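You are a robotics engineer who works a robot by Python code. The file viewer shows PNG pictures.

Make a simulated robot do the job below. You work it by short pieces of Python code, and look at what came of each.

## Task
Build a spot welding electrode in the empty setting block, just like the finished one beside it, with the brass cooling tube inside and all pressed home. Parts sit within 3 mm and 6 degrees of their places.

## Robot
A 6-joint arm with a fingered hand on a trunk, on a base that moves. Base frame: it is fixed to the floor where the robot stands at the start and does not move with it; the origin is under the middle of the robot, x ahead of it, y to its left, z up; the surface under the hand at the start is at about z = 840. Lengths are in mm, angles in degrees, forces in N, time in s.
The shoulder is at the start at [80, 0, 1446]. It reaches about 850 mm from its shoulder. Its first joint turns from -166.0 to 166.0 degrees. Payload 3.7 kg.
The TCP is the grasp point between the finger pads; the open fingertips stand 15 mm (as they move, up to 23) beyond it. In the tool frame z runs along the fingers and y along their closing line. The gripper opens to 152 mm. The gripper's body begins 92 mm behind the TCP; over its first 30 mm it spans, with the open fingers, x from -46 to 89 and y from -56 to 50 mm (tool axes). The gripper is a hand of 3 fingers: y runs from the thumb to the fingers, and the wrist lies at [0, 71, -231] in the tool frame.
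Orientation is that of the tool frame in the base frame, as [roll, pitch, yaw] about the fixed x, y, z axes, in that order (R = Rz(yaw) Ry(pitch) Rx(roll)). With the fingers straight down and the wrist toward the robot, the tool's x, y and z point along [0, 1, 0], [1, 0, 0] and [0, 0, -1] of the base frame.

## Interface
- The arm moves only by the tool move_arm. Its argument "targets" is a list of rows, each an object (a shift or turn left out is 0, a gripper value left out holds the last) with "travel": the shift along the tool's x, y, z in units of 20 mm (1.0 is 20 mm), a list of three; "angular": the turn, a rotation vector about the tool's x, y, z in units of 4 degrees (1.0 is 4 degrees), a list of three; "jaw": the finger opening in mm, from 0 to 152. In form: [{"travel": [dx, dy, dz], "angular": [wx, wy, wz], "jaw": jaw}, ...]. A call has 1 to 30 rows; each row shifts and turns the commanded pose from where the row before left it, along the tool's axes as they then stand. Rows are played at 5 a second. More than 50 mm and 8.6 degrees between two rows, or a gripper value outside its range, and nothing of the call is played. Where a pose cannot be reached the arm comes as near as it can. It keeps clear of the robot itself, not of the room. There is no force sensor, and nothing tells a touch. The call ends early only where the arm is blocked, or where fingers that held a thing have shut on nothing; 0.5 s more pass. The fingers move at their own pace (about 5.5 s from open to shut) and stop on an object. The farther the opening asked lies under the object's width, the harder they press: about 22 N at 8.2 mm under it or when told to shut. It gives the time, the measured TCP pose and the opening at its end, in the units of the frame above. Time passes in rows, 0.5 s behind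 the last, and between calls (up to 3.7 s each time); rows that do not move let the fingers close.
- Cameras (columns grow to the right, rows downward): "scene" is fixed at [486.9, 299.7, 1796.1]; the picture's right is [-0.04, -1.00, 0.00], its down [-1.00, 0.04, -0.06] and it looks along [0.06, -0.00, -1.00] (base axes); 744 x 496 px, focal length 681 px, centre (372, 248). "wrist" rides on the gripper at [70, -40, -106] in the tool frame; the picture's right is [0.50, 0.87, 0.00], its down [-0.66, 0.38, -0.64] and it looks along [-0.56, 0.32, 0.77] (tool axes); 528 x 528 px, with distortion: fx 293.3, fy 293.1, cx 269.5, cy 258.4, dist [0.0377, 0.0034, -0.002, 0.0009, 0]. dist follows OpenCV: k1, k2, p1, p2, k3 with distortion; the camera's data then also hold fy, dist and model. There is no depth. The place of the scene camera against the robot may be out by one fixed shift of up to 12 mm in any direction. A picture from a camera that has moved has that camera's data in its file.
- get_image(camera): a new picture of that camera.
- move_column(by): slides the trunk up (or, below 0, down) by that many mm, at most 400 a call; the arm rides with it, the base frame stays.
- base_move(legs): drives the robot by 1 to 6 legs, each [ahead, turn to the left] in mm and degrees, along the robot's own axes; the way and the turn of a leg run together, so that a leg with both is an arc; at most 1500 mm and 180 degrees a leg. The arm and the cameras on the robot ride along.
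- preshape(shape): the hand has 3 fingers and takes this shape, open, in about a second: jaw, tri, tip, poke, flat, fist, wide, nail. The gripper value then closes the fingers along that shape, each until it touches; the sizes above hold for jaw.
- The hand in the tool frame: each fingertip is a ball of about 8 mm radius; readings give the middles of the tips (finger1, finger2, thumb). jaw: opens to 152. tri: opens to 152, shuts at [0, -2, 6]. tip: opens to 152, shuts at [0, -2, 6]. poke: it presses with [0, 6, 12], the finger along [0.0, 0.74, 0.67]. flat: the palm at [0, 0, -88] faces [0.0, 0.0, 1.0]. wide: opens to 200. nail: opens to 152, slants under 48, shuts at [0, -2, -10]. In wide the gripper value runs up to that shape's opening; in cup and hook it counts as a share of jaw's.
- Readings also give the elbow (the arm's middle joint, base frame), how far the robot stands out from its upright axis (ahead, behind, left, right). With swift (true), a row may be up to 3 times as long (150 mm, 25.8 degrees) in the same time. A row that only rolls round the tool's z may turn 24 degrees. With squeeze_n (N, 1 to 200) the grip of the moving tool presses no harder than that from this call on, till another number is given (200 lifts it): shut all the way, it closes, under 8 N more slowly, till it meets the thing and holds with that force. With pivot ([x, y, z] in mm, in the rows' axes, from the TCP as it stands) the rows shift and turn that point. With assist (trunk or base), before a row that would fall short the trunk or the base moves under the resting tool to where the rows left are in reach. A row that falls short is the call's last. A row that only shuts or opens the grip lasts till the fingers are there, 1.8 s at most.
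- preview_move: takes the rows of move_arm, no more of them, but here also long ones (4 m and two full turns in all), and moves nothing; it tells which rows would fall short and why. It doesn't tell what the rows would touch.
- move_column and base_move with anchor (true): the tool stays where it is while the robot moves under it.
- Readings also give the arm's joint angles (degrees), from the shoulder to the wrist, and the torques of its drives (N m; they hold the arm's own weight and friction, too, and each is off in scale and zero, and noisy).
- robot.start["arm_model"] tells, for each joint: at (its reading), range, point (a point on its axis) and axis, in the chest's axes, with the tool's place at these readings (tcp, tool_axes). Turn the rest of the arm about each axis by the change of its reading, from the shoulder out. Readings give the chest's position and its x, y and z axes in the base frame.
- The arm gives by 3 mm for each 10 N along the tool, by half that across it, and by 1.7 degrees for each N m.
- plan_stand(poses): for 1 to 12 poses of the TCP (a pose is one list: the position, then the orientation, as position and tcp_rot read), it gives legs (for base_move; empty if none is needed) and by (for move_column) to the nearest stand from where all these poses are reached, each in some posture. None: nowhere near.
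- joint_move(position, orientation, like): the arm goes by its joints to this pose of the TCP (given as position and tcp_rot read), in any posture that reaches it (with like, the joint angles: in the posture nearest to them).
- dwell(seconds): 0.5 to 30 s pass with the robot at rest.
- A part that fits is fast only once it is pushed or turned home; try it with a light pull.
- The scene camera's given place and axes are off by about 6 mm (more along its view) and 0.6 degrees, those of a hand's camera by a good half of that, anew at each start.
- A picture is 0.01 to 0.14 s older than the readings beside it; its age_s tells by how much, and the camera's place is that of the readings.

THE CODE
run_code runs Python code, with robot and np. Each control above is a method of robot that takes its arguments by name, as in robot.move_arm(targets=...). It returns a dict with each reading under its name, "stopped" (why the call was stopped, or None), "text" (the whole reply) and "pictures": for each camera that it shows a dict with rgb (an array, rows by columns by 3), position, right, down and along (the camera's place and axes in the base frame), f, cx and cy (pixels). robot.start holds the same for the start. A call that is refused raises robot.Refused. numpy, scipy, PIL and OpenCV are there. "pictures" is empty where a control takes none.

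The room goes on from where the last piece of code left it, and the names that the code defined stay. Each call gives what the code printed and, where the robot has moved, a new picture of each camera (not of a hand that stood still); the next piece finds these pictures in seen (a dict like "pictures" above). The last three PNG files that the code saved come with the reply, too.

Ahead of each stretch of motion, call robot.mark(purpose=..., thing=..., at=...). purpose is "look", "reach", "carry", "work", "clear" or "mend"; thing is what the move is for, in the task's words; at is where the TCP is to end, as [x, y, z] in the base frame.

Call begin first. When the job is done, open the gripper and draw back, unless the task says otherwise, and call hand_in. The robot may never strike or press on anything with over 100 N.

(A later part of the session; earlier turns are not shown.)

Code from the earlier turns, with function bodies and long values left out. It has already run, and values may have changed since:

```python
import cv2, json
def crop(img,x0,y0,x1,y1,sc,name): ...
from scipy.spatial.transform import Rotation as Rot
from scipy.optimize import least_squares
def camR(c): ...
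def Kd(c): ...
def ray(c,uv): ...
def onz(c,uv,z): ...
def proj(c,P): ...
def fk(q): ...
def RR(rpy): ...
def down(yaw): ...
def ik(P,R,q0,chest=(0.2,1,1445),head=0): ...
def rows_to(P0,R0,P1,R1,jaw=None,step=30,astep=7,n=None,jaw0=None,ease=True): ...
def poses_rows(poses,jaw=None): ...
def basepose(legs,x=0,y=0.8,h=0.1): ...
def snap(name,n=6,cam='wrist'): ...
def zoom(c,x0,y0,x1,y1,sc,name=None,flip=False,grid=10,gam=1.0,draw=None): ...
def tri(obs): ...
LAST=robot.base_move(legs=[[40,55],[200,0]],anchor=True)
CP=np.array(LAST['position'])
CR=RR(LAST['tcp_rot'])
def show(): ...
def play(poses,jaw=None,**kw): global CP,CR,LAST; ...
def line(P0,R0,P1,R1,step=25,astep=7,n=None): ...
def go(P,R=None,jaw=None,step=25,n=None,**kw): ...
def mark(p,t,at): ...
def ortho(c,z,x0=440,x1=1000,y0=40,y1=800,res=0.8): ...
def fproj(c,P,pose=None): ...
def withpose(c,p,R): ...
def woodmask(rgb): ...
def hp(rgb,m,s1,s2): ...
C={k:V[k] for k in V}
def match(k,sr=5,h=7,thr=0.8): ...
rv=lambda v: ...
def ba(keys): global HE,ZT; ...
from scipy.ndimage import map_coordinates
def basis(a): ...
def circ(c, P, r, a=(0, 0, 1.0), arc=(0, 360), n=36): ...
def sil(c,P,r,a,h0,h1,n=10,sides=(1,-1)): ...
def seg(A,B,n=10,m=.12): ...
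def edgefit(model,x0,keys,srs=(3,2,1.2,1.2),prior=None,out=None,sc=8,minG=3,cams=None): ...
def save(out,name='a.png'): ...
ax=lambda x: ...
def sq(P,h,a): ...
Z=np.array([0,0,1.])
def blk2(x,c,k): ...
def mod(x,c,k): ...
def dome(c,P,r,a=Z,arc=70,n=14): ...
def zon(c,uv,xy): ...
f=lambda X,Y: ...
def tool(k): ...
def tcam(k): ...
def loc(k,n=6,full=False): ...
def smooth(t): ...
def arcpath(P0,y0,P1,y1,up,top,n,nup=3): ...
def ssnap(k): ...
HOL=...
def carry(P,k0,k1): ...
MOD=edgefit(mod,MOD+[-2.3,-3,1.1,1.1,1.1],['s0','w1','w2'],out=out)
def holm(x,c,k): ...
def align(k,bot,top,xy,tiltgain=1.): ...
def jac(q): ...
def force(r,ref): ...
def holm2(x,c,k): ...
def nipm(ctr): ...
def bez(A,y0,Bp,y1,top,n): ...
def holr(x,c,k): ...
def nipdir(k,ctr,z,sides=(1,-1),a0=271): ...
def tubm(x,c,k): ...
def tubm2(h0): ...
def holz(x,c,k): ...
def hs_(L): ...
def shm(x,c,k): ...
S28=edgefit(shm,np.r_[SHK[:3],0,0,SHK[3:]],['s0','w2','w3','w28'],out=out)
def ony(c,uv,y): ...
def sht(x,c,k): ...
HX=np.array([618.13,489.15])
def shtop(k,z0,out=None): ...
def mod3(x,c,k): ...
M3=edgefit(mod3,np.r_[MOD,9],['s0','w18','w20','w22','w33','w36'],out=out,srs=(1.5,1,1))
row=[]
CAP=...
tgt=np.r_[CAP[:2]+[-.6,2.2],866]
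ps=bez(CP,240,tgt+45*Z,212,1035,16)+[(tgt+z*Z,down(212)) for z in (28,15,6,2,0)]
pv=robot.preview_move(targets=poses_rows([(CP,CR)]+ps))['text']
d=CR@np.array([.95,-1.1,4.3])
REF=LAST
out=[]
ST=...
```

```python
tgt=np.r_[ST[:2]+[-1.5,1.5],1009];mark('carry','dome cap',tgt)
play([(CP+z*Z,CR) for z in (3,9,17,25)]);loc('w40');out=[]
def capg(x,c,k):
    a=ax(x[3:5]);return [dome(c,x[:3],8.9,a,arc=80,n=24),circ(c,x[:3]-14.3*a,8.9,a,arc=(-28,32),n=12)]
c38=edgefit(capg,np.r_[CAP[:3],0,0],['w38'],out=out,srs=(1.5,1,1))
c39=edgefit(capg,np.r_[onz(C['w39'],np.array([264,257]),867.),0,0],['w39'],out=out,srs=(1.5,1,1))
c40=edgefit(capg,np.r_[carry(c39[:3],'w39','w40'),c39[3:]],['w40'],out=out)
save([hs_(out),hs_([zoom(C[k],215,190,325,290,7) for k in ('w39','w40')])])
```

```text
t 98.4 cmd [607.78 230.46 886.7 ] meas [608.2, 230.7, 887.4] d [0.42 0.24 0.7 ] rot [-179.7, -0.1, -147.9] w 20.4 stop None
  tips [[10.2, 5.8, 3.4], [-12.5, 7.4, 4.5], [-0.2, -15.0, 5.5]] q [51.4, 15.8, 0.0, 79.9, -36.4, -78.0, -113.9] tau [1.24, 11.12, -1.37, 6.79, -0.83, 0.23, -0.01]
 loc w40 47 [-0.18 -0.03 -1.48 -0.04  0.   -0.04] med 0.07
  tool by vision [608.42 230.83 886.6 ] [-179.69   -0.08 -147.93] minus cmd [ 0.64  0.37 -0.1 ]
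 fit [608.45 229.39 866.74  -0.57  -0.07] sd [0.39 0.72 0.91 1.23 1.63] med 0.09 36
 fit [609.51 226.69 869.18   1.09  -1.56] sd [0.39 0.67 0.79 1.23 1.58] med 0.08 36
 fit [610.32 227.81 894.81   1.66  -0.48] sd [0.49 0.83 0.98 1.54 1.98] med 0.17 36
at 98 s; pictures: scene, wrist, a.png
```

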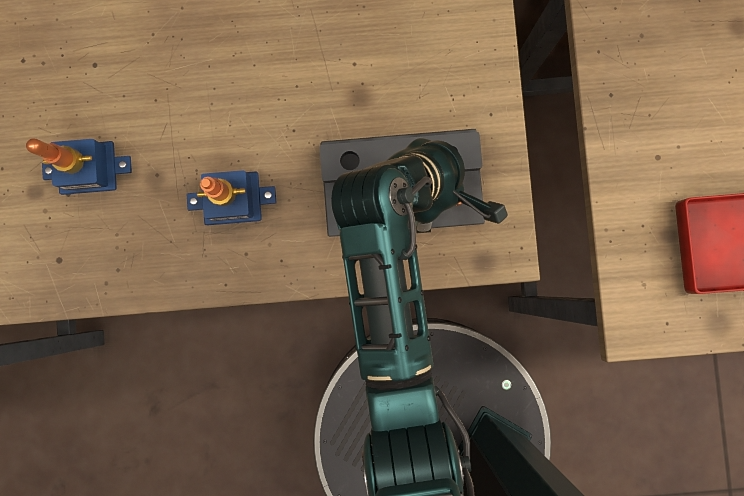

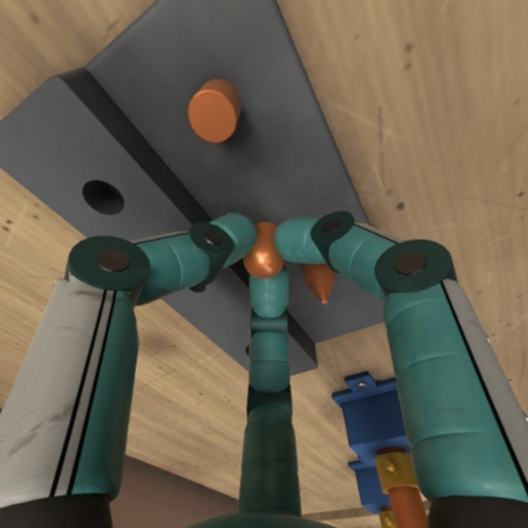

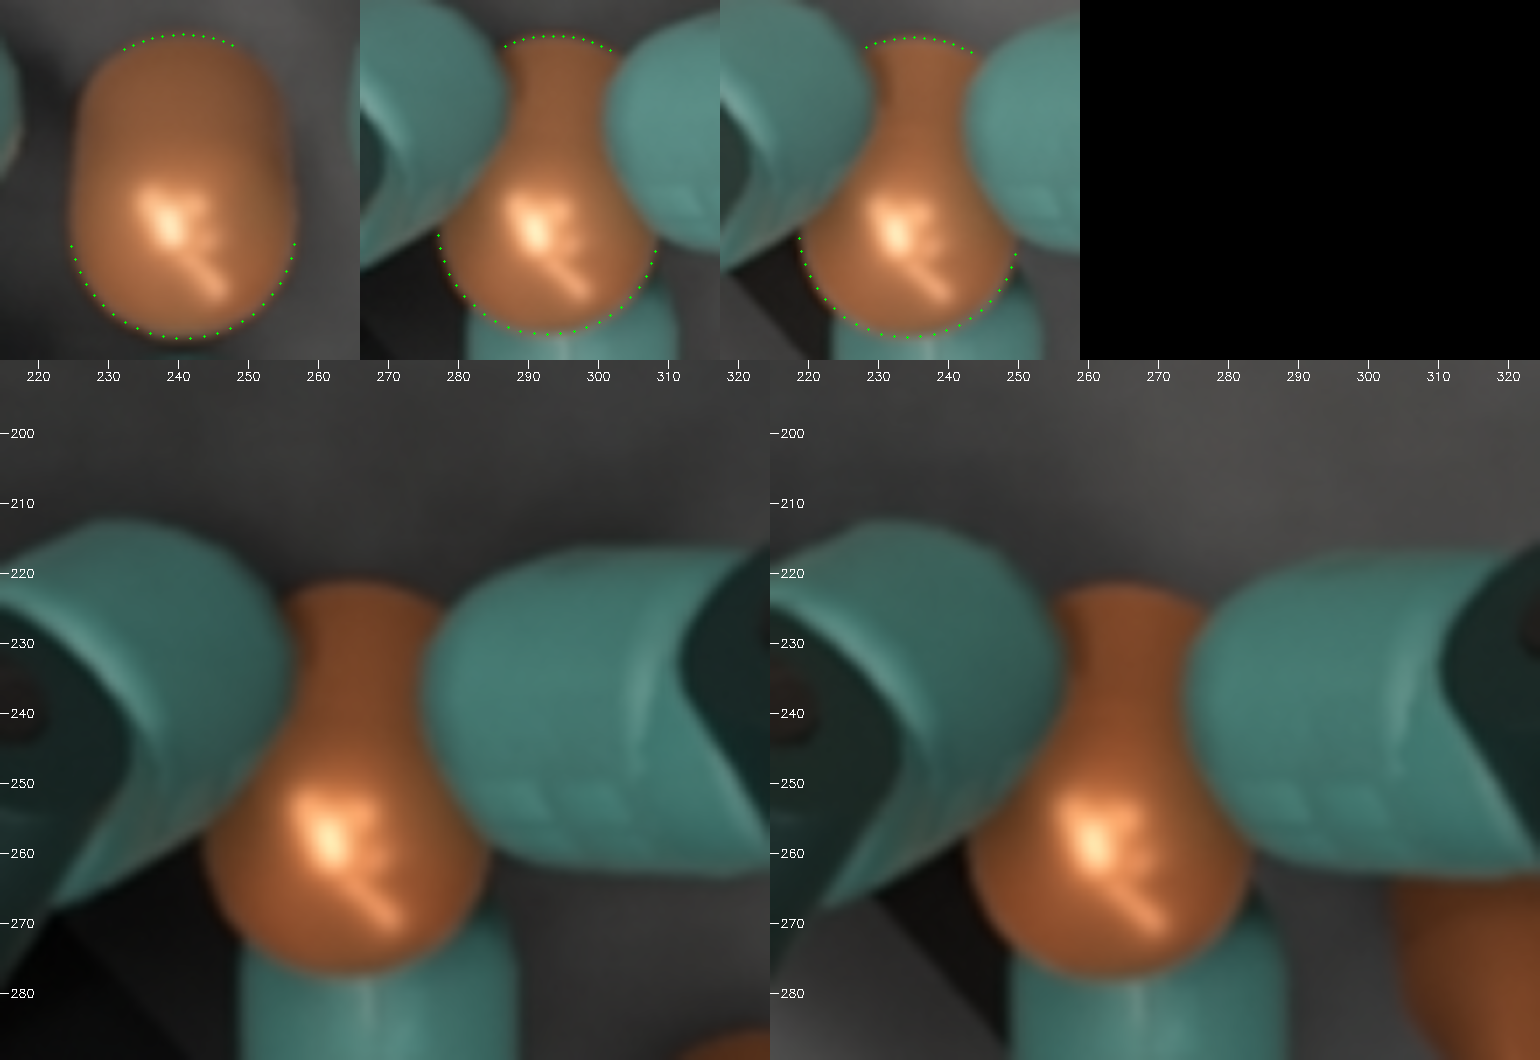

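```python
lin=lambda a:(np.clip(a,0,255)/255)**2.2
def copper(k):
    im=lin(C[k]['rgb']);teal=im[283:290,262:276].mean((0,1));gray=np.ones(3)
    w=np.cross(teal,gray);s_=im@w;return s_*np.sign(w[0])/abs(w[0])
def simfit(k0,P0,k1,P1,region):
    A=copper(k0);B=copper(k1);u0=fproj(C[k0],P0);u1=fproj(C[k1],P1)
    yy,xx=np.mgrid[-25:25.1:.5,-25:25.1:.5];m=region(xx,yy);xx=xx[m];yy=yy[m]
    a=map_coordinates(A,[u0[1]+yy,u0[0]+xx],order=3)
    def f(p): return (map_coordinates(B,[u1[1]+p[1]+yy*p[2],u1[0]+p[0]+xx*p[2]],order=3)*(p[3]+p[4]*xx/20+p[5]*yy/20)-a)/a.max()
    o=least_squares(f,[0,0,1,1,0,0],loss='soft_l1',f_scale=.03);p=o.x
    d0=np.linalg.norm(P0-C[k0]['position']);X=C[k1]['position']+ray(C[k1],u1+p[:2])*d0/p[2]
    t,R=tool(k1);q=R.T@(X-t);print(k1,'scale',p[2].round(4),'rms',o.fun.std().round(3),X,'tool',q,'radial',(q@[.866,-.5,0]).round(2),'lat',(q@[.5,.866,0]).round(2));return X
P38=np.array([608.7,229.78,866.0])
for k,c_ in (('w39',c39),('w40',c40)):
    simfit('w38',P38,k,c_[:3],lambda x,y:(np.hypot(x,y)<24)&(y>4))
    simfit('w38',P38,k,c_[:3],lambda x,y:(np.hypot(x,y)<24)&(np.hypot(x,y)>16)&(y>4))
    simfit('w38',P38,k,c_[:3],lambda x,y:(np.hypot(x,y)<24)&(y>np.maximum(-9,abs(x)*1.2-20)))
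    simfit('w38',P38,k,c_[:3],lambda x,y:(np.hypot(x,y)<17)&(y>np.maximum(-9,abs(x)*1.2-20)))
for k,xy in (('w33',[618.15,489.15]),('w36',[618.5,489.0])):
    t,R=tool(k);q=R.T@(np.r_[xy,t[2]]-t);print(k,'shank radial',(q@[.866,-.5,0]).round(2),'lat',(q@[.5,.866,0]).round(2))
g=lambda k:np.repeat(np.clip(copper(k)*700,0,255)[...,None],3,-1)
save([hs_([zoom(g(k),235,200,300,290,7) for k in ('w38','w39','w40')]),hs_([zoom(C[k],185,195,365,400,4) for k in ('w30','w40')])])
```

```text
w39 scale 0.9941 rms 0.016 [611.87 230.85 864.44] tool [-3.65 -1.18 -3.54] radial -2.58 lat -2.84
w39 scale 0.9937 rms 0.03 [611.94 230.89 864.42] tool [-3.73 -1.17 -3.52] radial -2.64 lat -2.88
w39 scale 0.9918 rms 0.023 [611.92 231.   864.17] tool [-3.77 -1.06 -3.27] radial -2.74 lat -2.81
w39 scale 0.9721 rms 0.027 [612.78 232.45 862.08] tool [-5.27 -0.29 -1.19] radial -4.42 lat -2.89
w40 scale 1.0149 rms 0.017 [611.72 230.15 892.29] tool [-2.42 -2.37 -5.68] radial -0.92 lat -3.26
w40 scale 1.0004 rms 0.034 [612.36 231.3  890.95] tool [-3.58 -1.72 -4.35] radial -2.24 lat -3.28
w40 scale 0.9952 rms 0.029 [612.41 231.71 890.38] tool [-3.84 -1.39 -3.78] radial -2.63 lat -3.13
w40 scale 0.9667 rms 0.031 [613.67 233.84 887.37] tool [-6.04 -0.24 -0.78] radial -5.11 lat -3.23
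w33 shank radial -0.06 lat -0.66
w36 shank radial 0.1 lat -0.78
at 98 s; pictures: a.png
```

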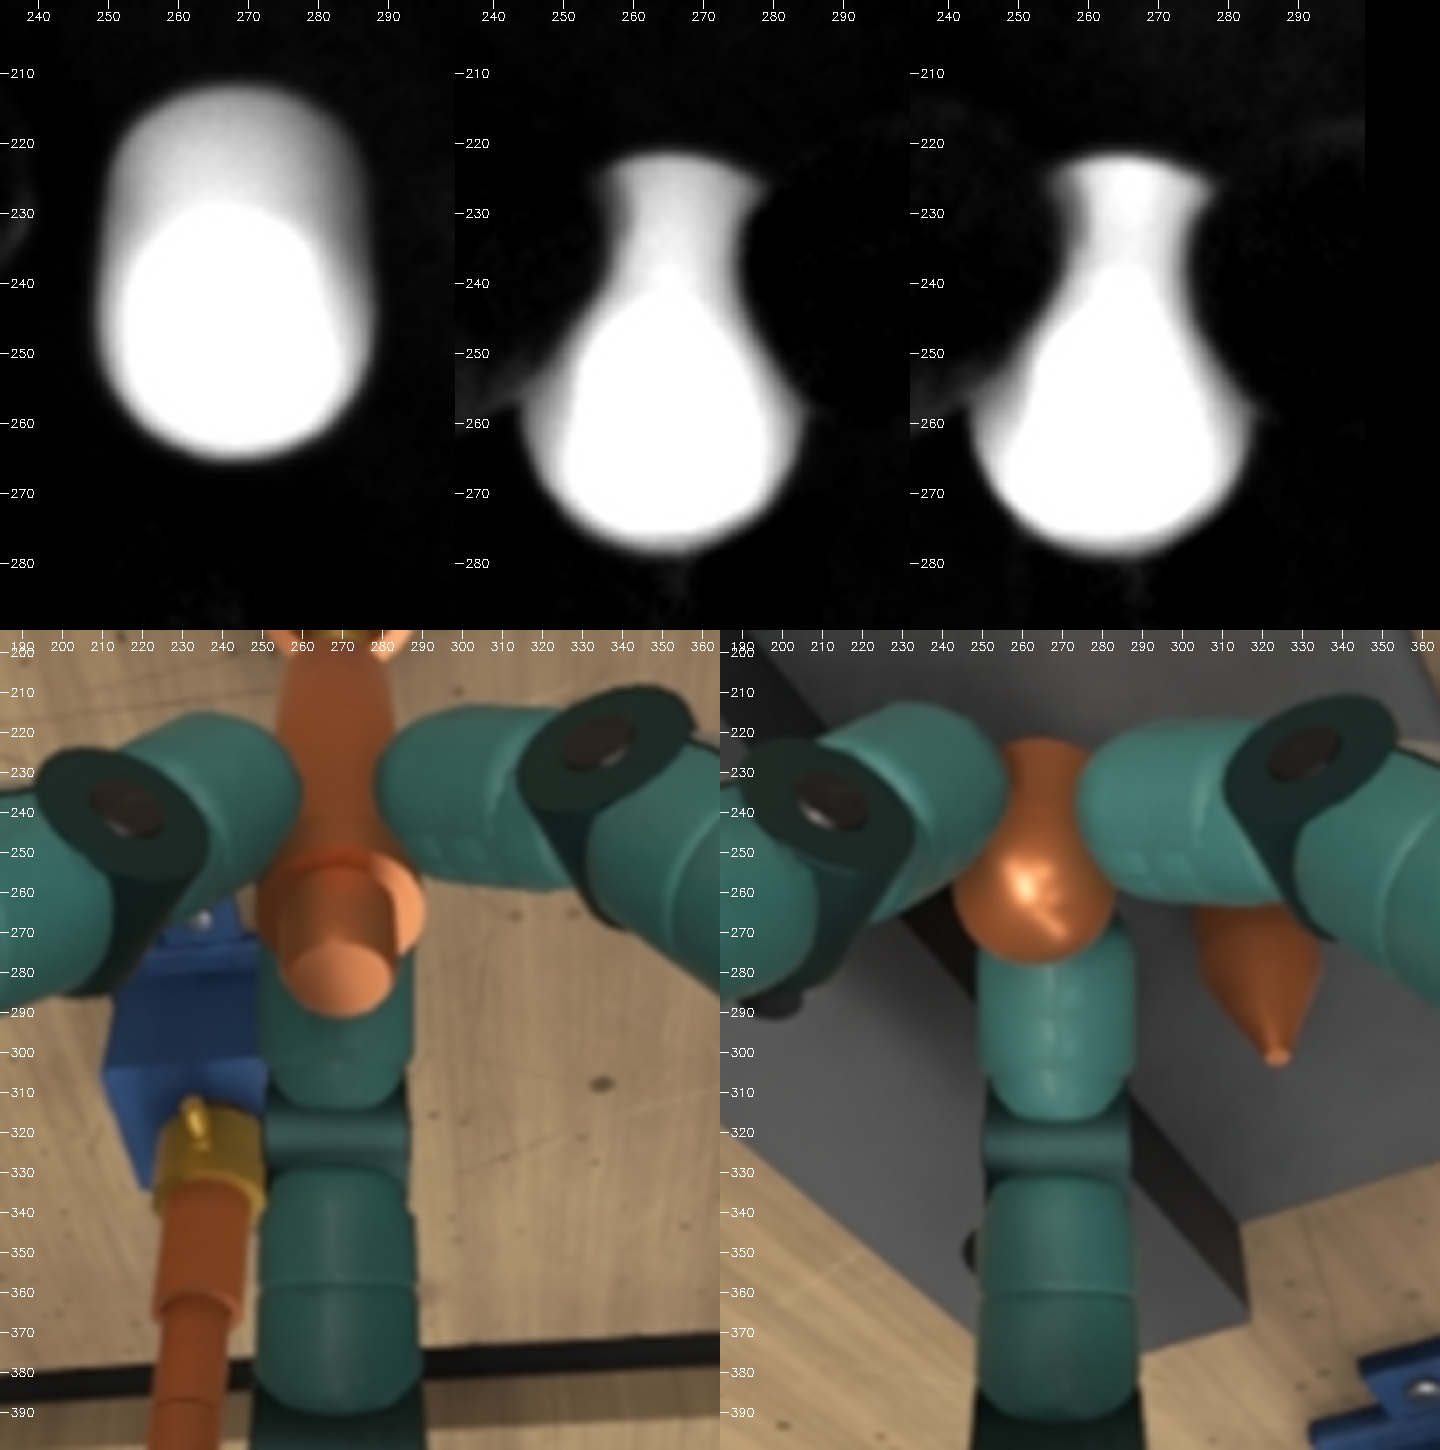

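```python
def capfit(k,x0,out=None,rad=-.7):
    t,R=tool(k)
    x=edgefit(capg,x0,[k],out=out,srs=(1.5,1,1),prior=lambda x:[((R.T@(x[:3]-t))@[.866,-.5,0]-rad)/.01]*4)
    return x,x[:3]-14.3*ax(x[3:5])
out=[];c40,b40=capfit('w40',np.r_[611.6,229.95,892.5,1,0],out);t,R=tool('w40');bt=R.T@(b40-t);at=R.T@ax(c40[3:5]);print(bt,at)
R1=down(236);R1=Rot.from_rotvec(np.cross(R1@at,Z)*.6).as_matrix()@R1
SX=np.array([617.75,489.0])
tgt=np.r_[SX,1000]-R1@bt+[-.3,1.0,-.4];print(tgt)
A=CP;B=np.r_[A[:2],1010];D=np.r_[tgt[:2]+[0,-50],1045]
Rv=Rot.from_matrix(CR.T@R1).as_rotvec()
ps=[((1-t)**3*A+3*t*(1-t)**2*B+3*t*t*(1-t)*D+t**3*tgt,CR@Rot.from_rotvec(Rv*smooth(t)).as_matrix()) for t in np.linspace(0,1,17)[1:]]
pv=robot.preview_move(targets=poses_rows([(CP,CR)]+ps))['text'];print(pv)
if 'short' not in pv:
    mark('carry','dome cap',tgt)
    play(ps);loc('w41');ssnap('s41')
    print('carried',carry(b40,'w40','w41'),carry(c40[:3],'w40','w41'))
    c41,b41=capfit('w41',np.r_[carry(c40[:3],'w40','w41'),0,0],out);print('bottom',b41)
    edgefit(holz,np.r_[HX,954.3],['w41'],prior=lambda x:[(x[2]-954.2)/.02])
    save([hs_(out),hs_([zoom(C['w41'],215,150,325,290,6),zoom(C['s41'],180,160,285,235,8)])])
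```

```text
fit [611.61 229.96 892.25  -1.3   -3.82] sd [    0.11     0.06     0.21 22473.16 82080.11] med 0.17 28
[-3.03 -1.75  8.62] [ 0.06 -0.05 -1.  ]
[ 614.25  488.85 1008.26]
every row is in reach
fingertips at the last pose, as now bent (base frame): [[604.0, 484.0, 1005.0], [616.0, 504.0, 1003.0], [627.0, 481.0, 1003.0]]
t 102.1 cmd [ 614.25  488.85 1008.26] meas [614.7, 489.8, 1008.2] d [ 0.45  0.95 -0.06] rot [-178.3, -1.8, -124.2] w 20.1 stop None
  tips [[9.1, 5.1, 4.2], [-12.5, 7.4, 4.5], [-0.3, -15.0, 3.8]] q [19.9, 32.7, 0.0, 78.0, -39.9, -95.1, -118.3] tau [1.21, 14.6, -1.26, 6.91, -0.8, 0.43, 0.12]
 loc w41 64 [ 0.13 -1.08 -0.39  0.04 -0.05  0.01] med 0.05
  tool by vision [ 614.54  488.22 1008.14] [-178.25   -1.89 -124.05] minus cmd [ 0.29 -0.63 -0.11]
carried [617.74 489.37 999.49] [ 617.79  488.95 1013.78]
 fit [ 617.55  488.96 1013.7     3.9     0.03] sd [    0.06     0.01     0.23 18505.1   5869.21] med 0.1 28
bottom [616.58 488.95 999.43]
 fit [617.86 489.06 954.2 ] sd [0.06 0.06 0.02] med 0.1 38
at 102 s; pictures: scene, wrist, a.png
```

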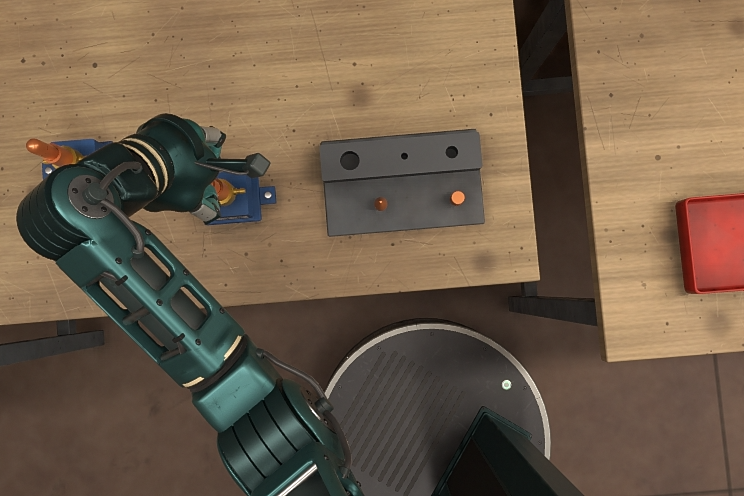

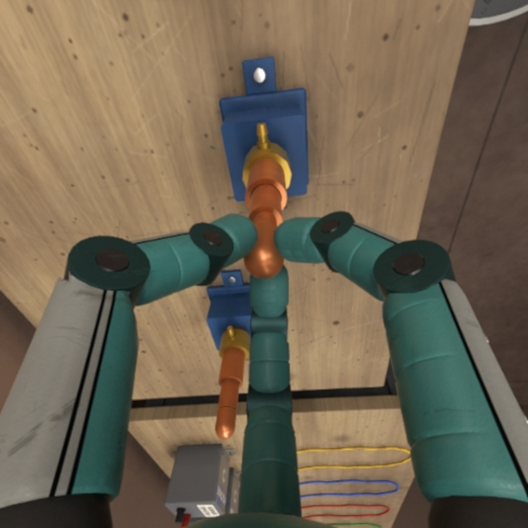

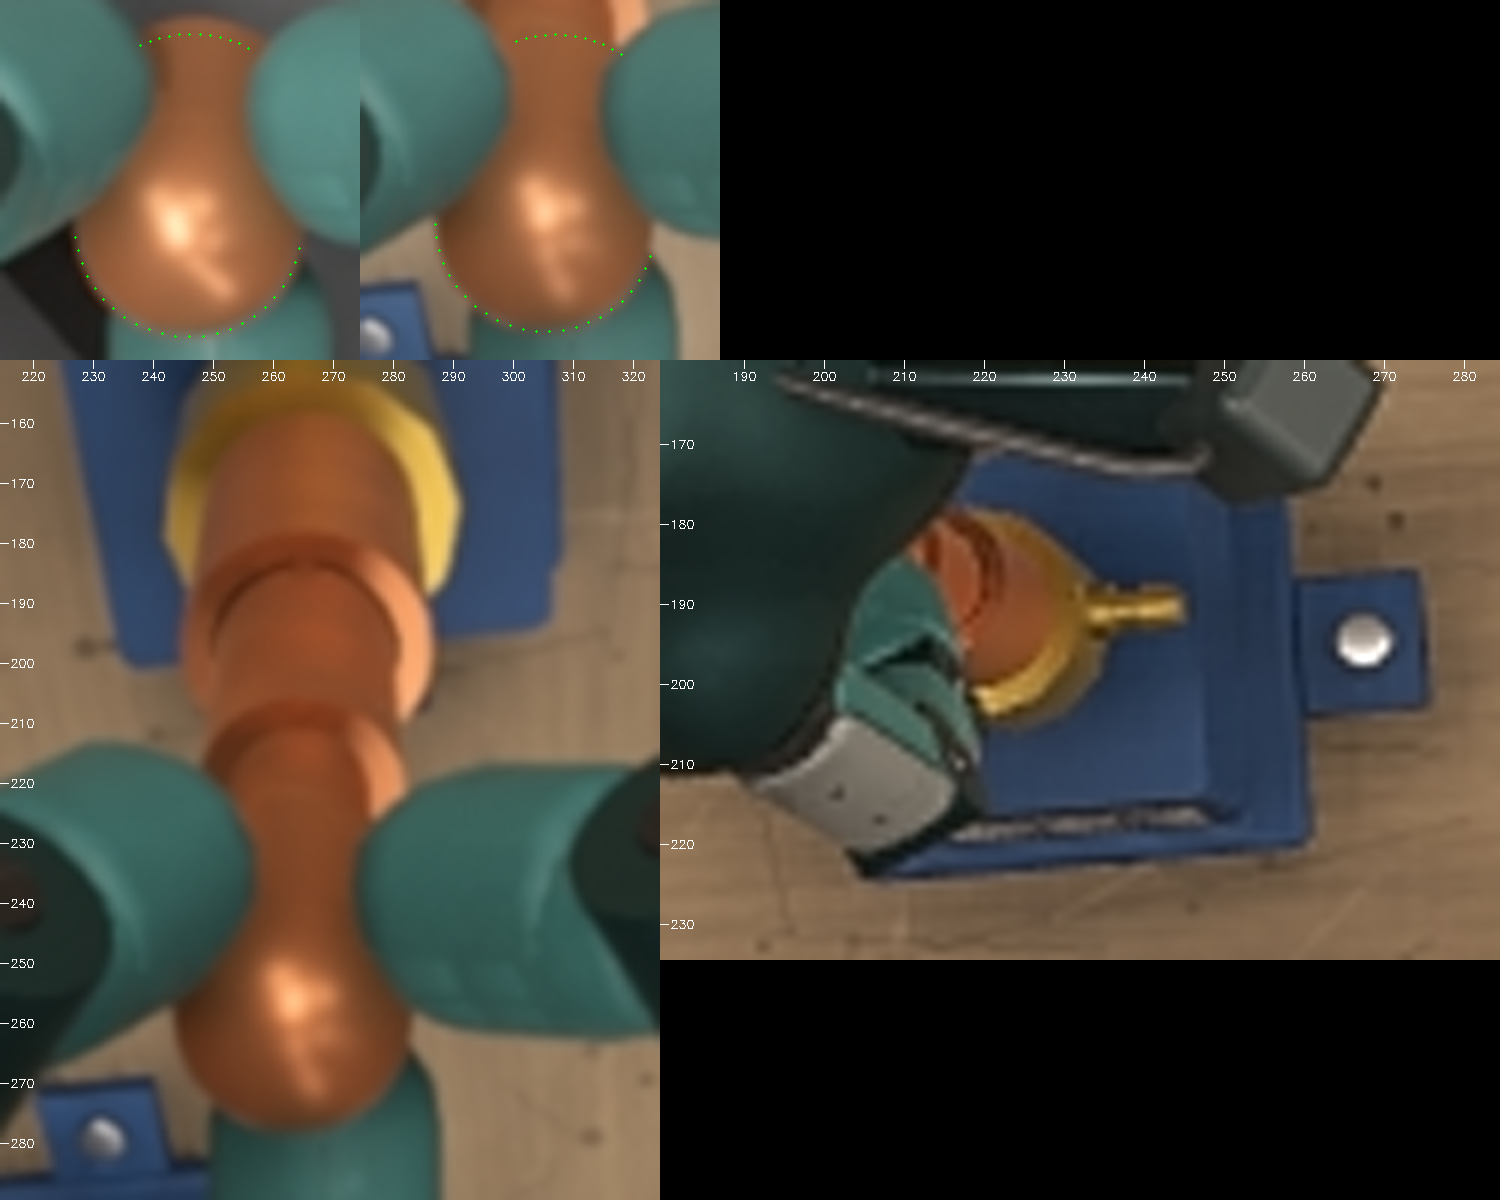

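```python
out=[]
def capfit(k,x0,out=None,rad=-.7):
    t,R=tool(k)
    x=edgefit(capg,x0,[k],out=out,srs=(3,2,1.2,1.2),prior=lambda x:[((R.T@(x[:3]-t))@[.866,-.5,0]-rad)/.01]*4+[x[3]/10,x[4]/10])
    return x,x[:3]-14.3*ax(x[3:5])
t,R=tool('w38');r38=(R.T@(P38-t))@[.866,-.5,0]
print(capfit('w38',np.r_[P38,0,0],out,rad=r38))
print(capfit('w39',np.r_[610.9,229.2,866.7,1,1],out))
for rad in (.3,-1.3,-.6):
    c40,b40=capfit('w40',np.r_[611.6,229.95,892.5,2,2],out,rad);print(rad,carry(b40,'w40','w41'),carry(c40[:3],'w40','w41'))
save([hs_(out)])
```

```text
fit [608.66 229.8  866.24  -0.08   0.86] sd [0.04 0.02 0.06 0.88 0.57] med 0.05 42
(array([608.66, 229.8 , 866.24,  -0.08,   0.86]), array([608.68, 229.59, 851.94]))
 fit [611.01 229.19 866.18   5.07   4.43] sd [0.07 0.03 0.08 1.15 0.81] med 0.12 42
(array([611.01, 229.19, 866.18,   5.07,   4.43]), array([609.75, 228.09, 851.98]))
 fit [611.1  229.1  893.27   3.8    2.67] sd [0.05 0.03 0.07 1.06 0.82] med 0.11 42
0.3 [ 617.12  486.43 1000.64] [ 617.67  488.   1014.84]
 fit [611.92 230.47 891.65   6.36   6.57] sd [0.05 0.03 0.08 1.37 1.01] med 0.19 42
-1.3 [617.13 486.82 999.13] [ 617.86  489.51 1013.15]
 fit [611.56 229.87 892.35   5.32   4.66] sd [0.05 0.03 0.07 1.18 0.89] med 0.13 42
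-0.6 [617.08 486.69 999.77] [ 617.78  488.85 1013.89]
at 102 s; pictures: a.png
```

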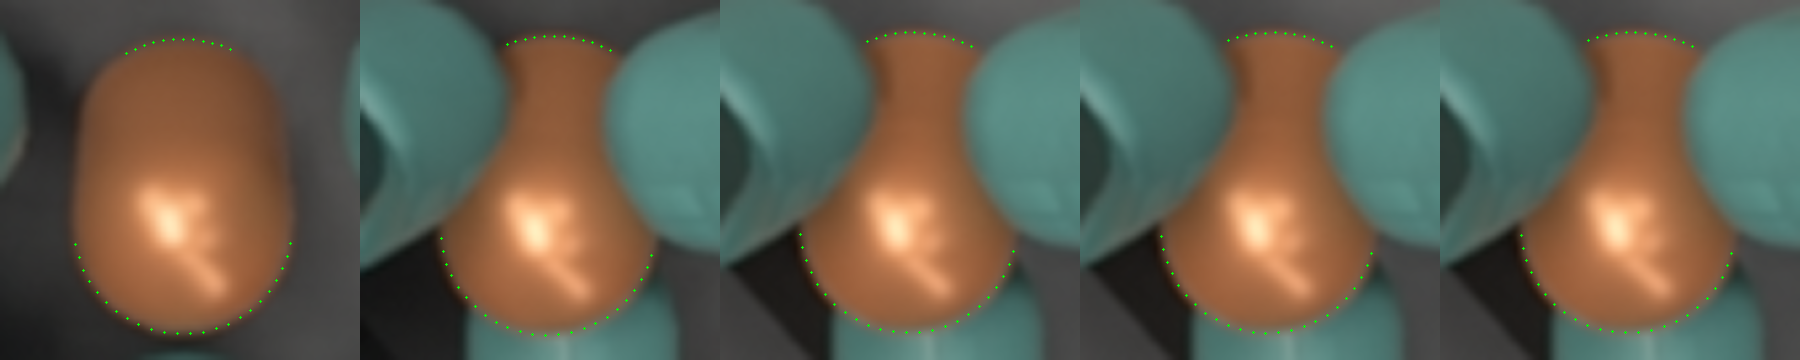

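```python
c40,b40=capfit('w40',np.r_[611.6,229.95,892.5,2,2],None,-.3)
Bt=carry(b40,'w40','w41')+[-.15,.15,0];Tp=carry(c40[:3],'w40','w41')+[-.15,0,0]
SX=np.array([617.75,489.05])
d,Q=align('w41',Bt,Tp,SX,.85);Qv=Rot.from_matrix(Q).as_rotvec();print(d,np.degrees(Qv))
mark('carry','dome cap',CP+d-5*Z)
play([(CP+d*u-z*Z,Rot.from_rotvec(Qv*u).as_matrix()@CR) for u,z in ((.35,.7),(.75,2),(1,3.5),(1,5))]);loc('w42')
print('carried',carry(Bt,'w41','w42'),carry(Tp,'w41','w42'))
out=[]
for k in ('w41','w42'):
    edgefit(lambda x,c,k:[circ(c,np.r_[x,981.3],9.05,arc=(-60,60),n=20)],SX,[k],out=out,srs=(1.5,1))
    X=carry(Tp,'w41',k);edgefit(lambda x,c,k:[dome(c,np.r_[x,X[2]],8.9,arc=75,n=24)],X[:2],[k],out=out,srs=(1.5,1))
save([hs_(out),hs_([zoom(C[k],215,150,325,290,6) for k in ('w41','w42')])])
```

```text
fit [611.41 229.62 892.66   4.84   3.88] sd [0.05 0.03 0.07 1.16 0.83] med 0.16 42
[0.5  1.41 0.  ] [ 6.1  -2.27  0.  ]
t 103.4 cmd [ 614.75  490.26 1003.26] meas [615.6, 490.6, 1001.6] d [ 0.85  0.34 -1.66] rot [-179.7, 4.5, -124.1] w 20.5 stop None
  tips [[9.1, 5.1, 4.2], [-12.5, 7.4, 4.5], [-0.3, -15.0, 3.8]] q [21.5, 28.9, 0.0, 83.9, -35.9, -92.3, -116.5] tau [1.02, 13.68, -1.31, 7.12, -0.84, 0.53, 0.03]
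 loc w42 63 [-0.07 -0.    0.27 -0.   -0.01  0.06] med 0.04
  tool by vision [ 615.3   489.89 1002.75] [-179.82    4.42 -124.09] minus cmd [ 0.55 -0.37 -0.51]
carried [618.01 489.3  994.65] [ 618.12  489.58 1008.93]
 fit [617.74 489.3 ] sd [0.07 0.06] med 0.15 20
 fit [617.49 488.51] sd [0.05 0.06] med 0.12 24
 fit [617.84 489.25] sd [0.08 0.05] med 0.09 19
 fit [618.22 489.62] sd [0.08 0.1 ] med 0.31 23
at 103 s; pictures: scene, wrist, a.png
```

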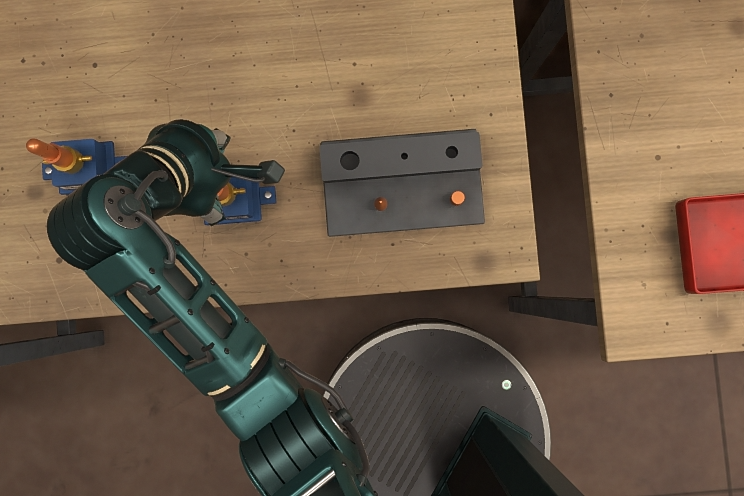

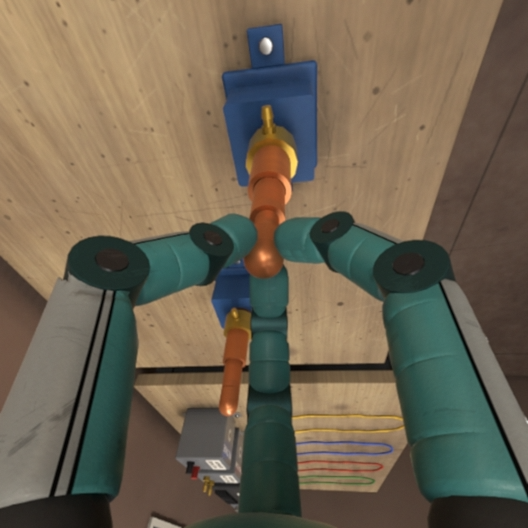

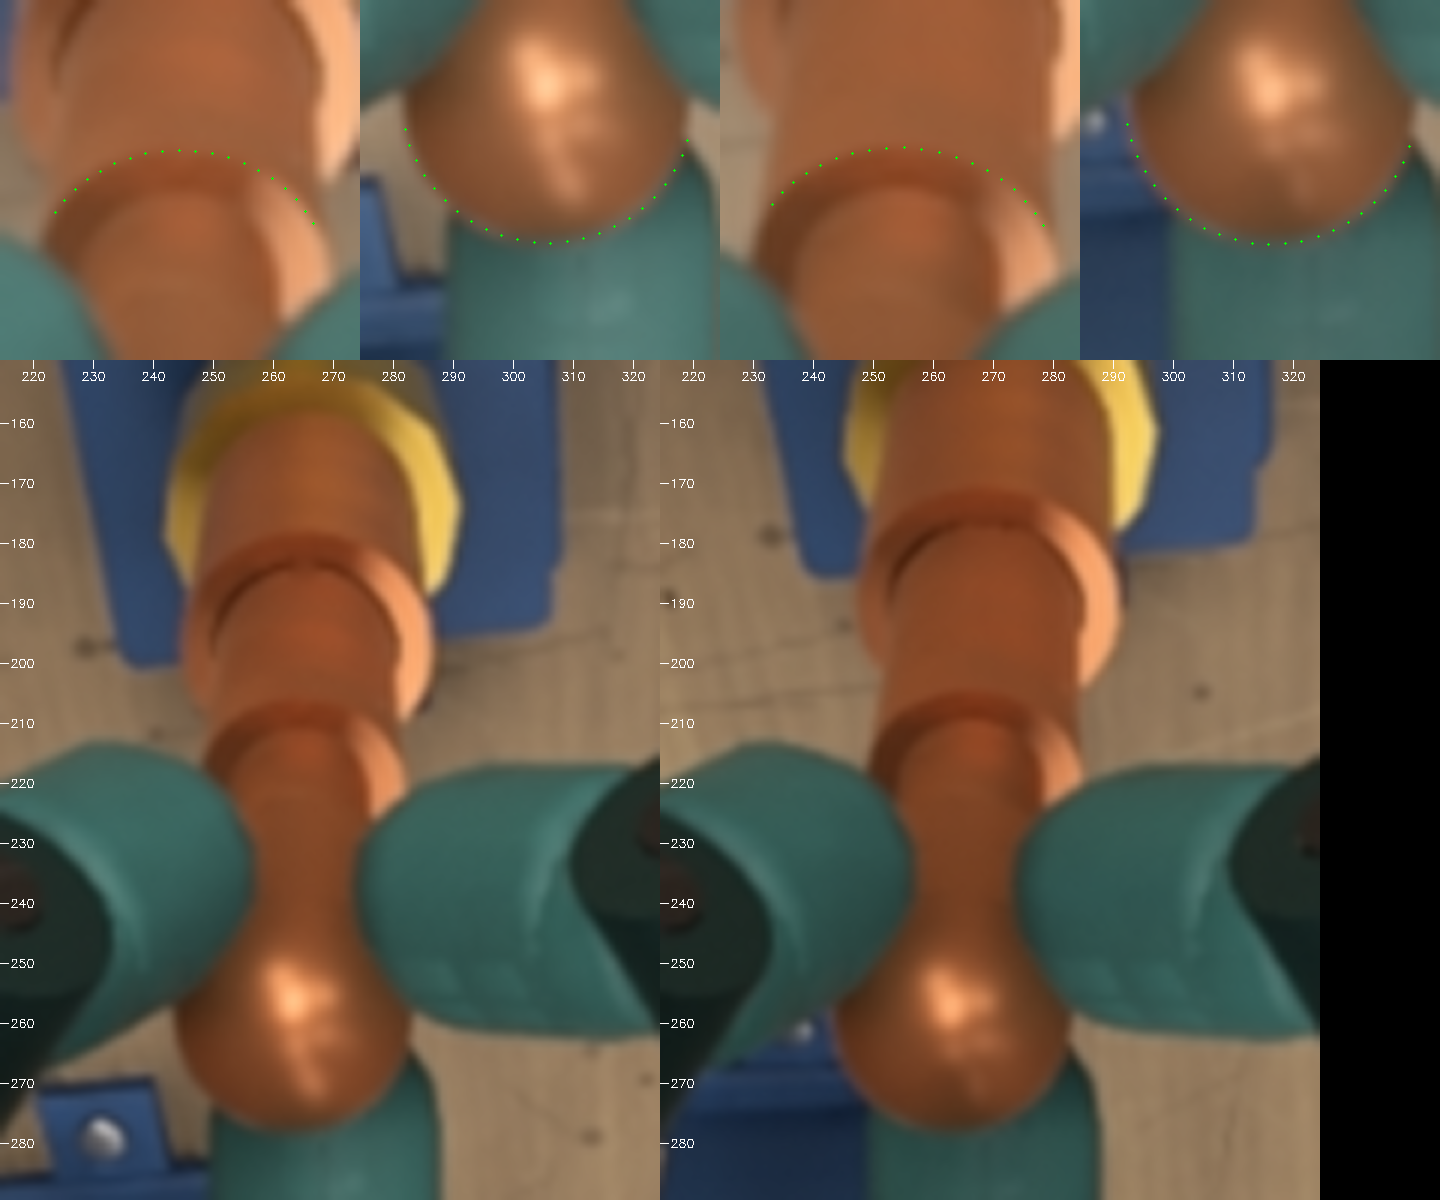

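```python
d=np.array([-.1,-.3,0]);REF=LAST;mark('work','dome cap',CP+d-9*Z)
play([(CP+d-z*Z,CR) for z in (1.5,3,5,7,9)]);loc('w43');print('force',force(LAST,REF))
print('carried',carry(Bt,'w41','w43'),carry(Tp,'w41','w43'));out=[]
def captop(k,out=None):
    c=C[k];X=carry(Tp,'w41',k)
    x=edgefit(lambda x,c,k:[dome(c,np.r_[x[0],489.2,x[1]],8.9,arc=70,n=24)],ony(c,fproj(c,X),489.2)[[0,2]],[k],out=out,srs=(5,2,1));return x
captop('w43',out);edgefit(holz,np.r_[HX,954.3],['w43'],prior=lambda x:[(x[2]-954.2)/.02])
save([hs_([zoom(C[k],215,150,325,290,6) for k in ('w42','w43')]+out)])
```

```text
t 104.9 cmd [614.65 489.96 994.26] meas [614.7, 490.4, 994.4] d [0.05 0.44 0.14] rot [-179.7, 4.4, -124.1] w 20.4 stop None
  tips [[9.1, 5.1, 4.2], [-12.5, 7.4, 4.5], [-0.3, -15.0, 3.8]] q [21.5, 28.3, 0.0, 83.0, -36.0, -91.1, -115.6] tau [1.02, 13.81, -1.28, 6.87, -0.67, 0.57, 0.01]
 loc w43 58 [ 0.63  1.38  0.41  0.08 -0.02  0.01] med 0.05
  tool by vision [614.02 489.68 993.91] [-179.79    4.37 -124.04] minus cmd [-0.63 -0.28 -0.35]
force [ 0.61  0.46 -0.69]
carried [616.73 489.09 985.8 ] [ 616.84  489.38 1000.08]
 fit [ 616.84 1000.01] sd [0.07 0.07] med 0.2 24
 fit [617.73 489.32 954.2 ] sd [0.06 0.06 0.02] med 0.19 36
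at 105 s; pictures: scene, wrist, a.png
```

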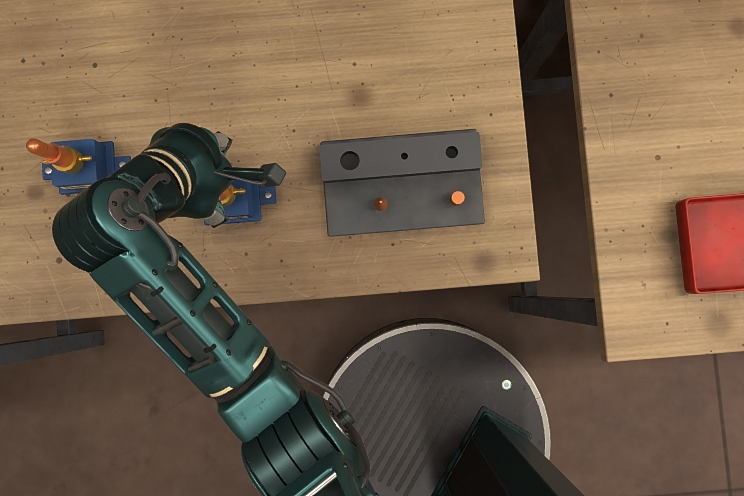

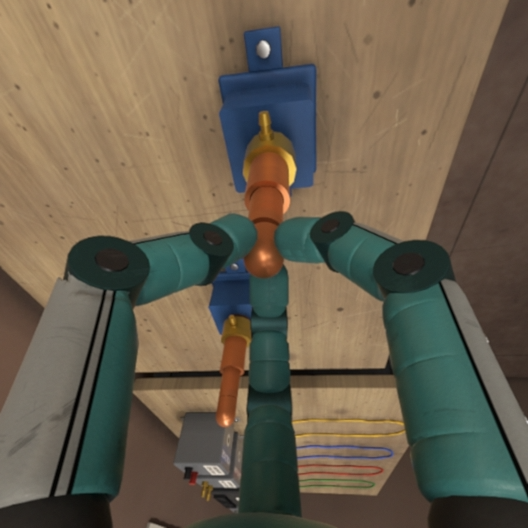

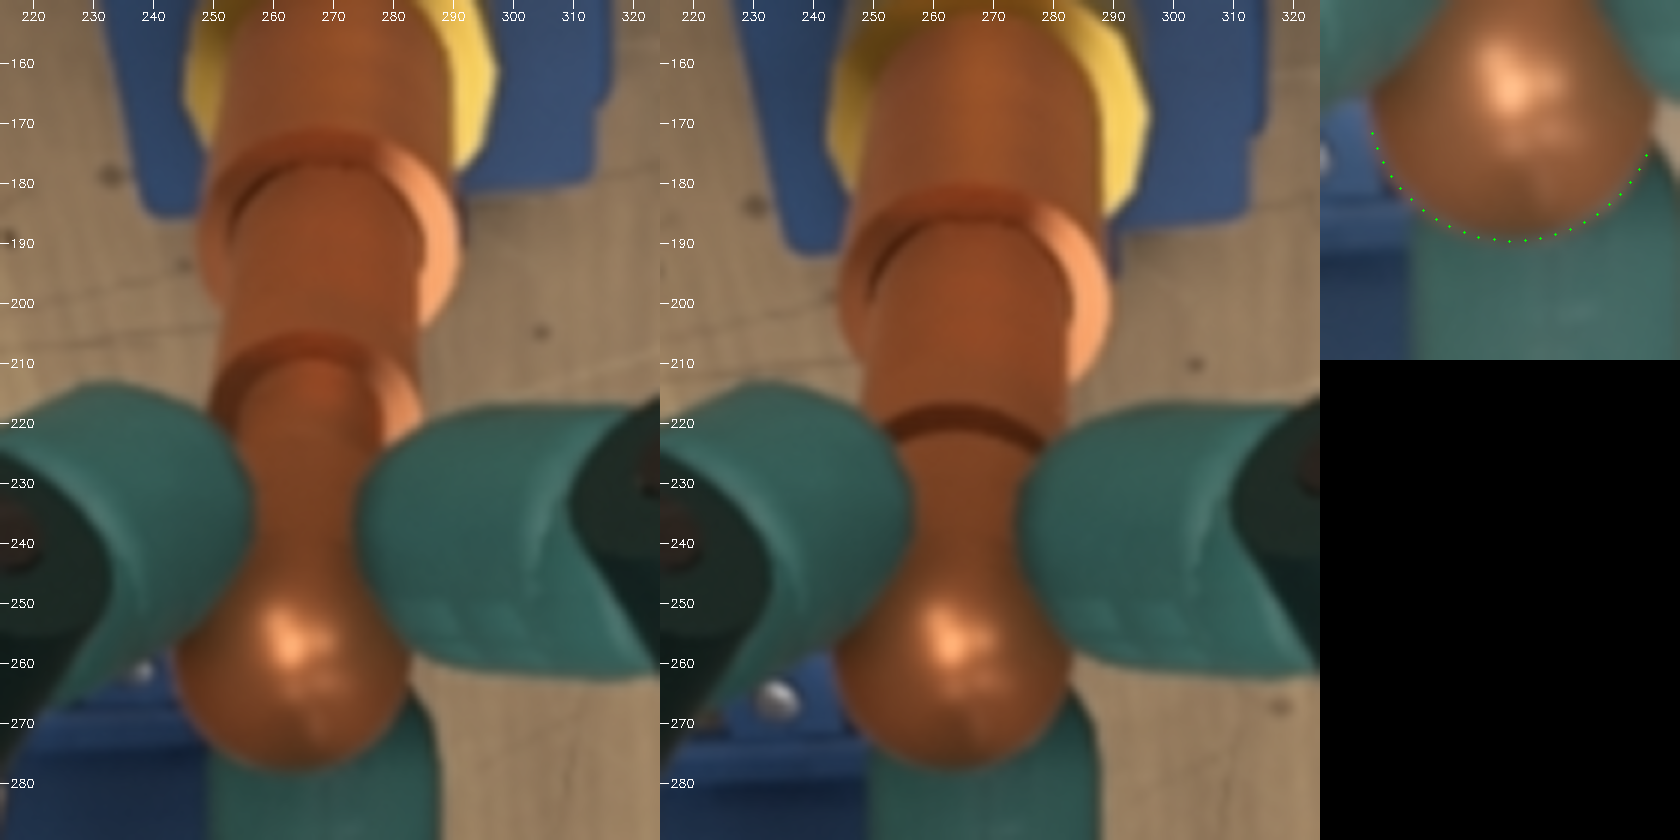

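```python
d=np.array([.7,-.5,0]);mark('work','dome cap',CP+d-15*Z)
play([(CP+d*[1,z/15,0]-z*Z,CR) for z in (1.5,3,5,7,9,11,13,15)]);loc('w44');print('force',force(LAST,REF))
print('carried',carry(Bt,'w41','w44'),carry(Tp,'w41','w44'));out=[]
captop('w44',out);edgefit(holz,np.r_[HX,954.3],['w44'],prior=lambda x:[(x[2]-954.2)/.02])
save([hs_([zoom(C[k],215,150,325,290,6) for k in ('w43','w44')]+out)])
```

```text
t 107.0 cmd [615.35 489.46 979.26] meas [616.1, 489.7, 986.6] d [0.75 0.24 7.34] rot [-179.5, 4.9, -124.1] w 21.8 stop None
  tips [[11.4, 6.6, 3.9], [-11.7, 6.8, 2.9], [-0.3, -15.0, 3.8]] q [21.6, 28.2, 0.0, 81.0, -36.0, -89.1, -114.3] tau [0.8, 7.22, -1.13, 1.81, 0.05, -0.15, 0.07]
 loc w44 59 [-0.46  1.39 -0.63  0.08 -0.03  0.04] med 0.05
  tool by vision [616.11 489.82 986.74] [-179.47    4.88 -124.04] minus cmd [0.76 0.36 7.48]
force [  1.81   1.41 -16.28]
carried [618.9  489.27 978.66] [618.87 489.49 992.94]
 fit [618.62 996.12] sd [0.06 0.07] med 0.2 24
 fit [618.33 489.09 954.2 ] sd [0.05 0.07 0.02] med 0.1 35
at 107 s; pictures: scene, wrist, a.png
```

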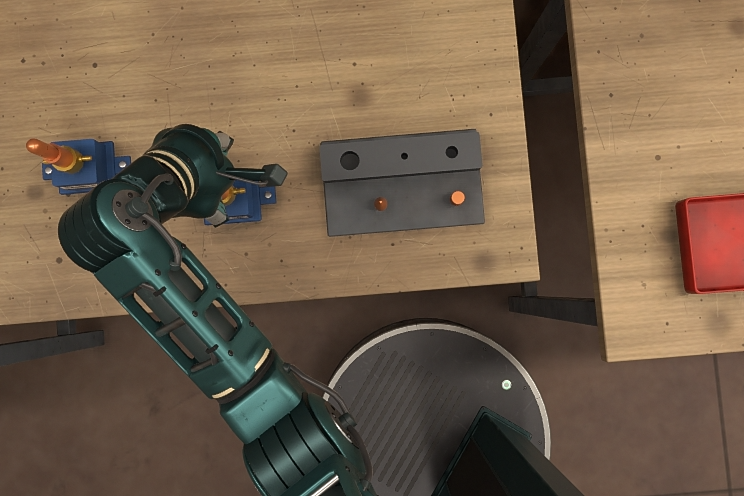

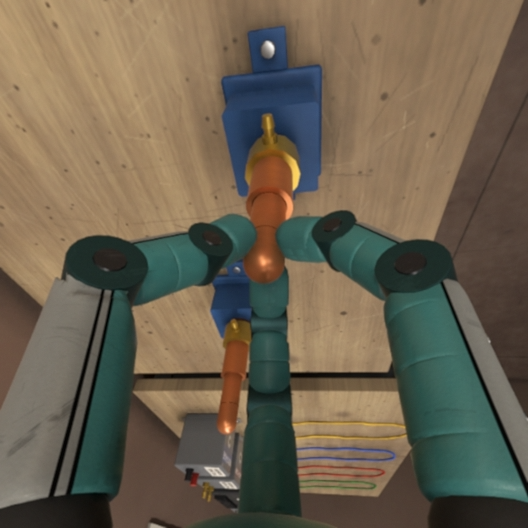

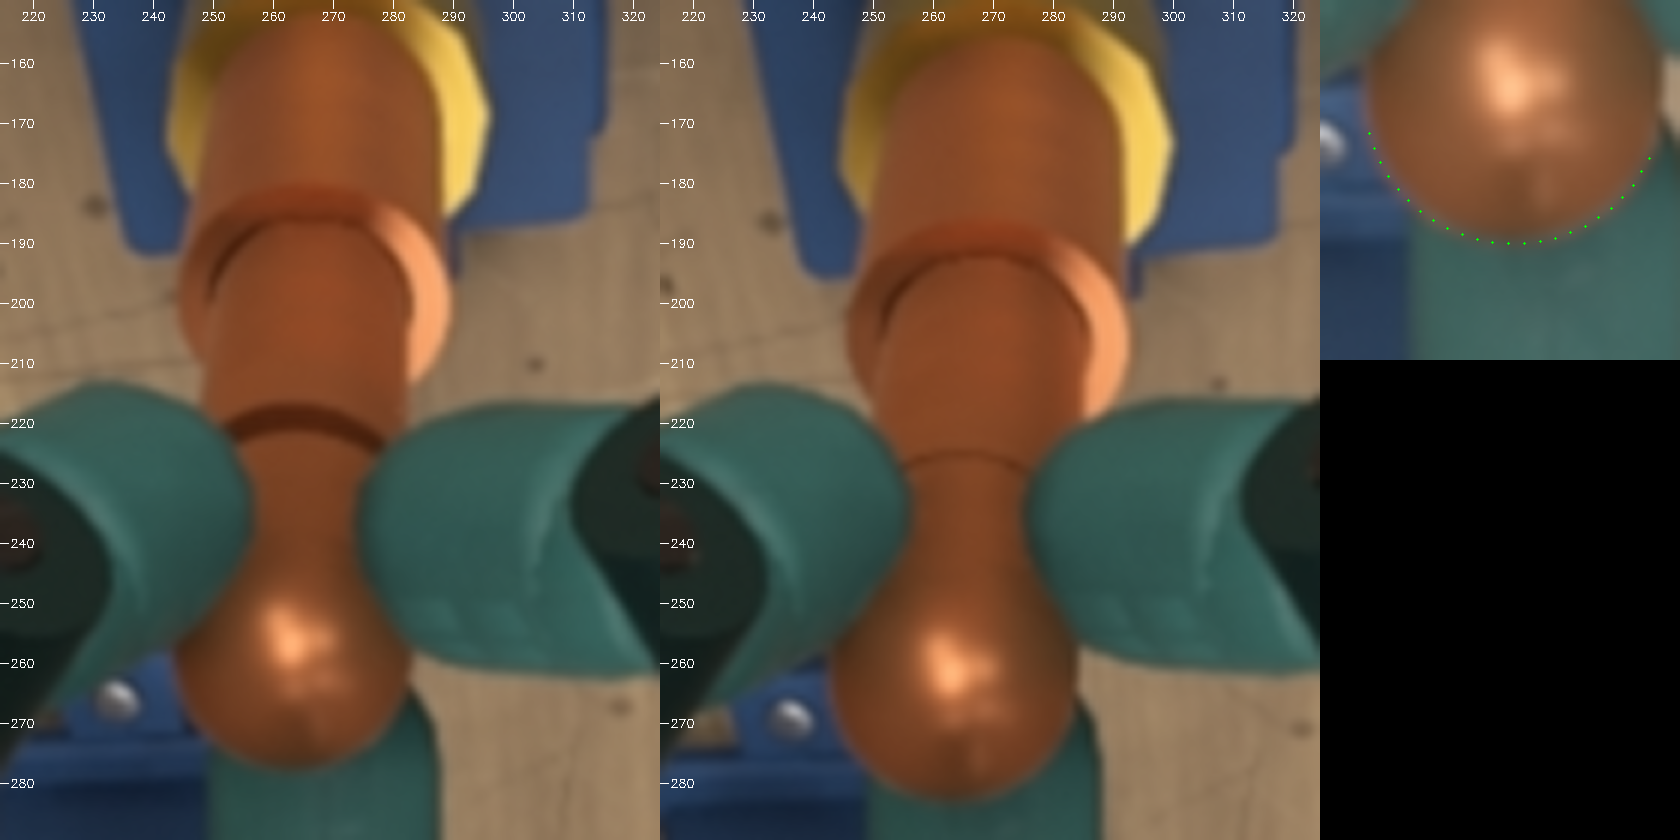

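```python
d=np.array([.1,.3,0]);mark('work','dome cap',CP+d+13*Z)
play([(CP+d*z/13+z*Z,CR) for z in (4,8,11,13)]);loc('w45');print('force',force(LAST,REF))
out=[]
captop('w45',out);edgefit(holz,np.r_[HX,954.3],['w45'],prior=lambda x:[(x[1]-489.1)/.02])
save([hs_([zoom(C[k],215,100,325,290,5) for k in ('w44','w45')]+out)])
```

```text
t 108.3 cmd [615.45 489.76 992.26] meas [615.7, 490.0, 990.0] d [ 0.25  0.24 -2.26] rot [-179.9, 4.2, -124.1] w 21.5 stop None
  tips [[11.1, 7.5, 4.2], [-11.7, 6.8, 2.9], [-0.3, -15.0, 3.8]] q [21.6, 28.4, 0.0, 81.8, -35.8, -90.3, -115.2] tau [0.86, 16.52, -1.32, 8.95, -1.23, 1.08, 0.22]
 loc w45 58 [ 0.53  0.93  1.24  0.05  0.03 -0.05] med 0.05
  tool by vision [615.8  489.5  988.79] [-179.92    4.19 -124.08] minus cmd [ 0.35 -0.26 -3.47]
force [0.81 0.66 5.04]
 fit [617.75 995.96] sd [0.08 0.08] med 0.43 24
 fit [618.22 489.11 953.9 ] sd [0.05 0.03 0.14] med 0.21 37
at 108 s; pictures: scene, wrist, a.png
```

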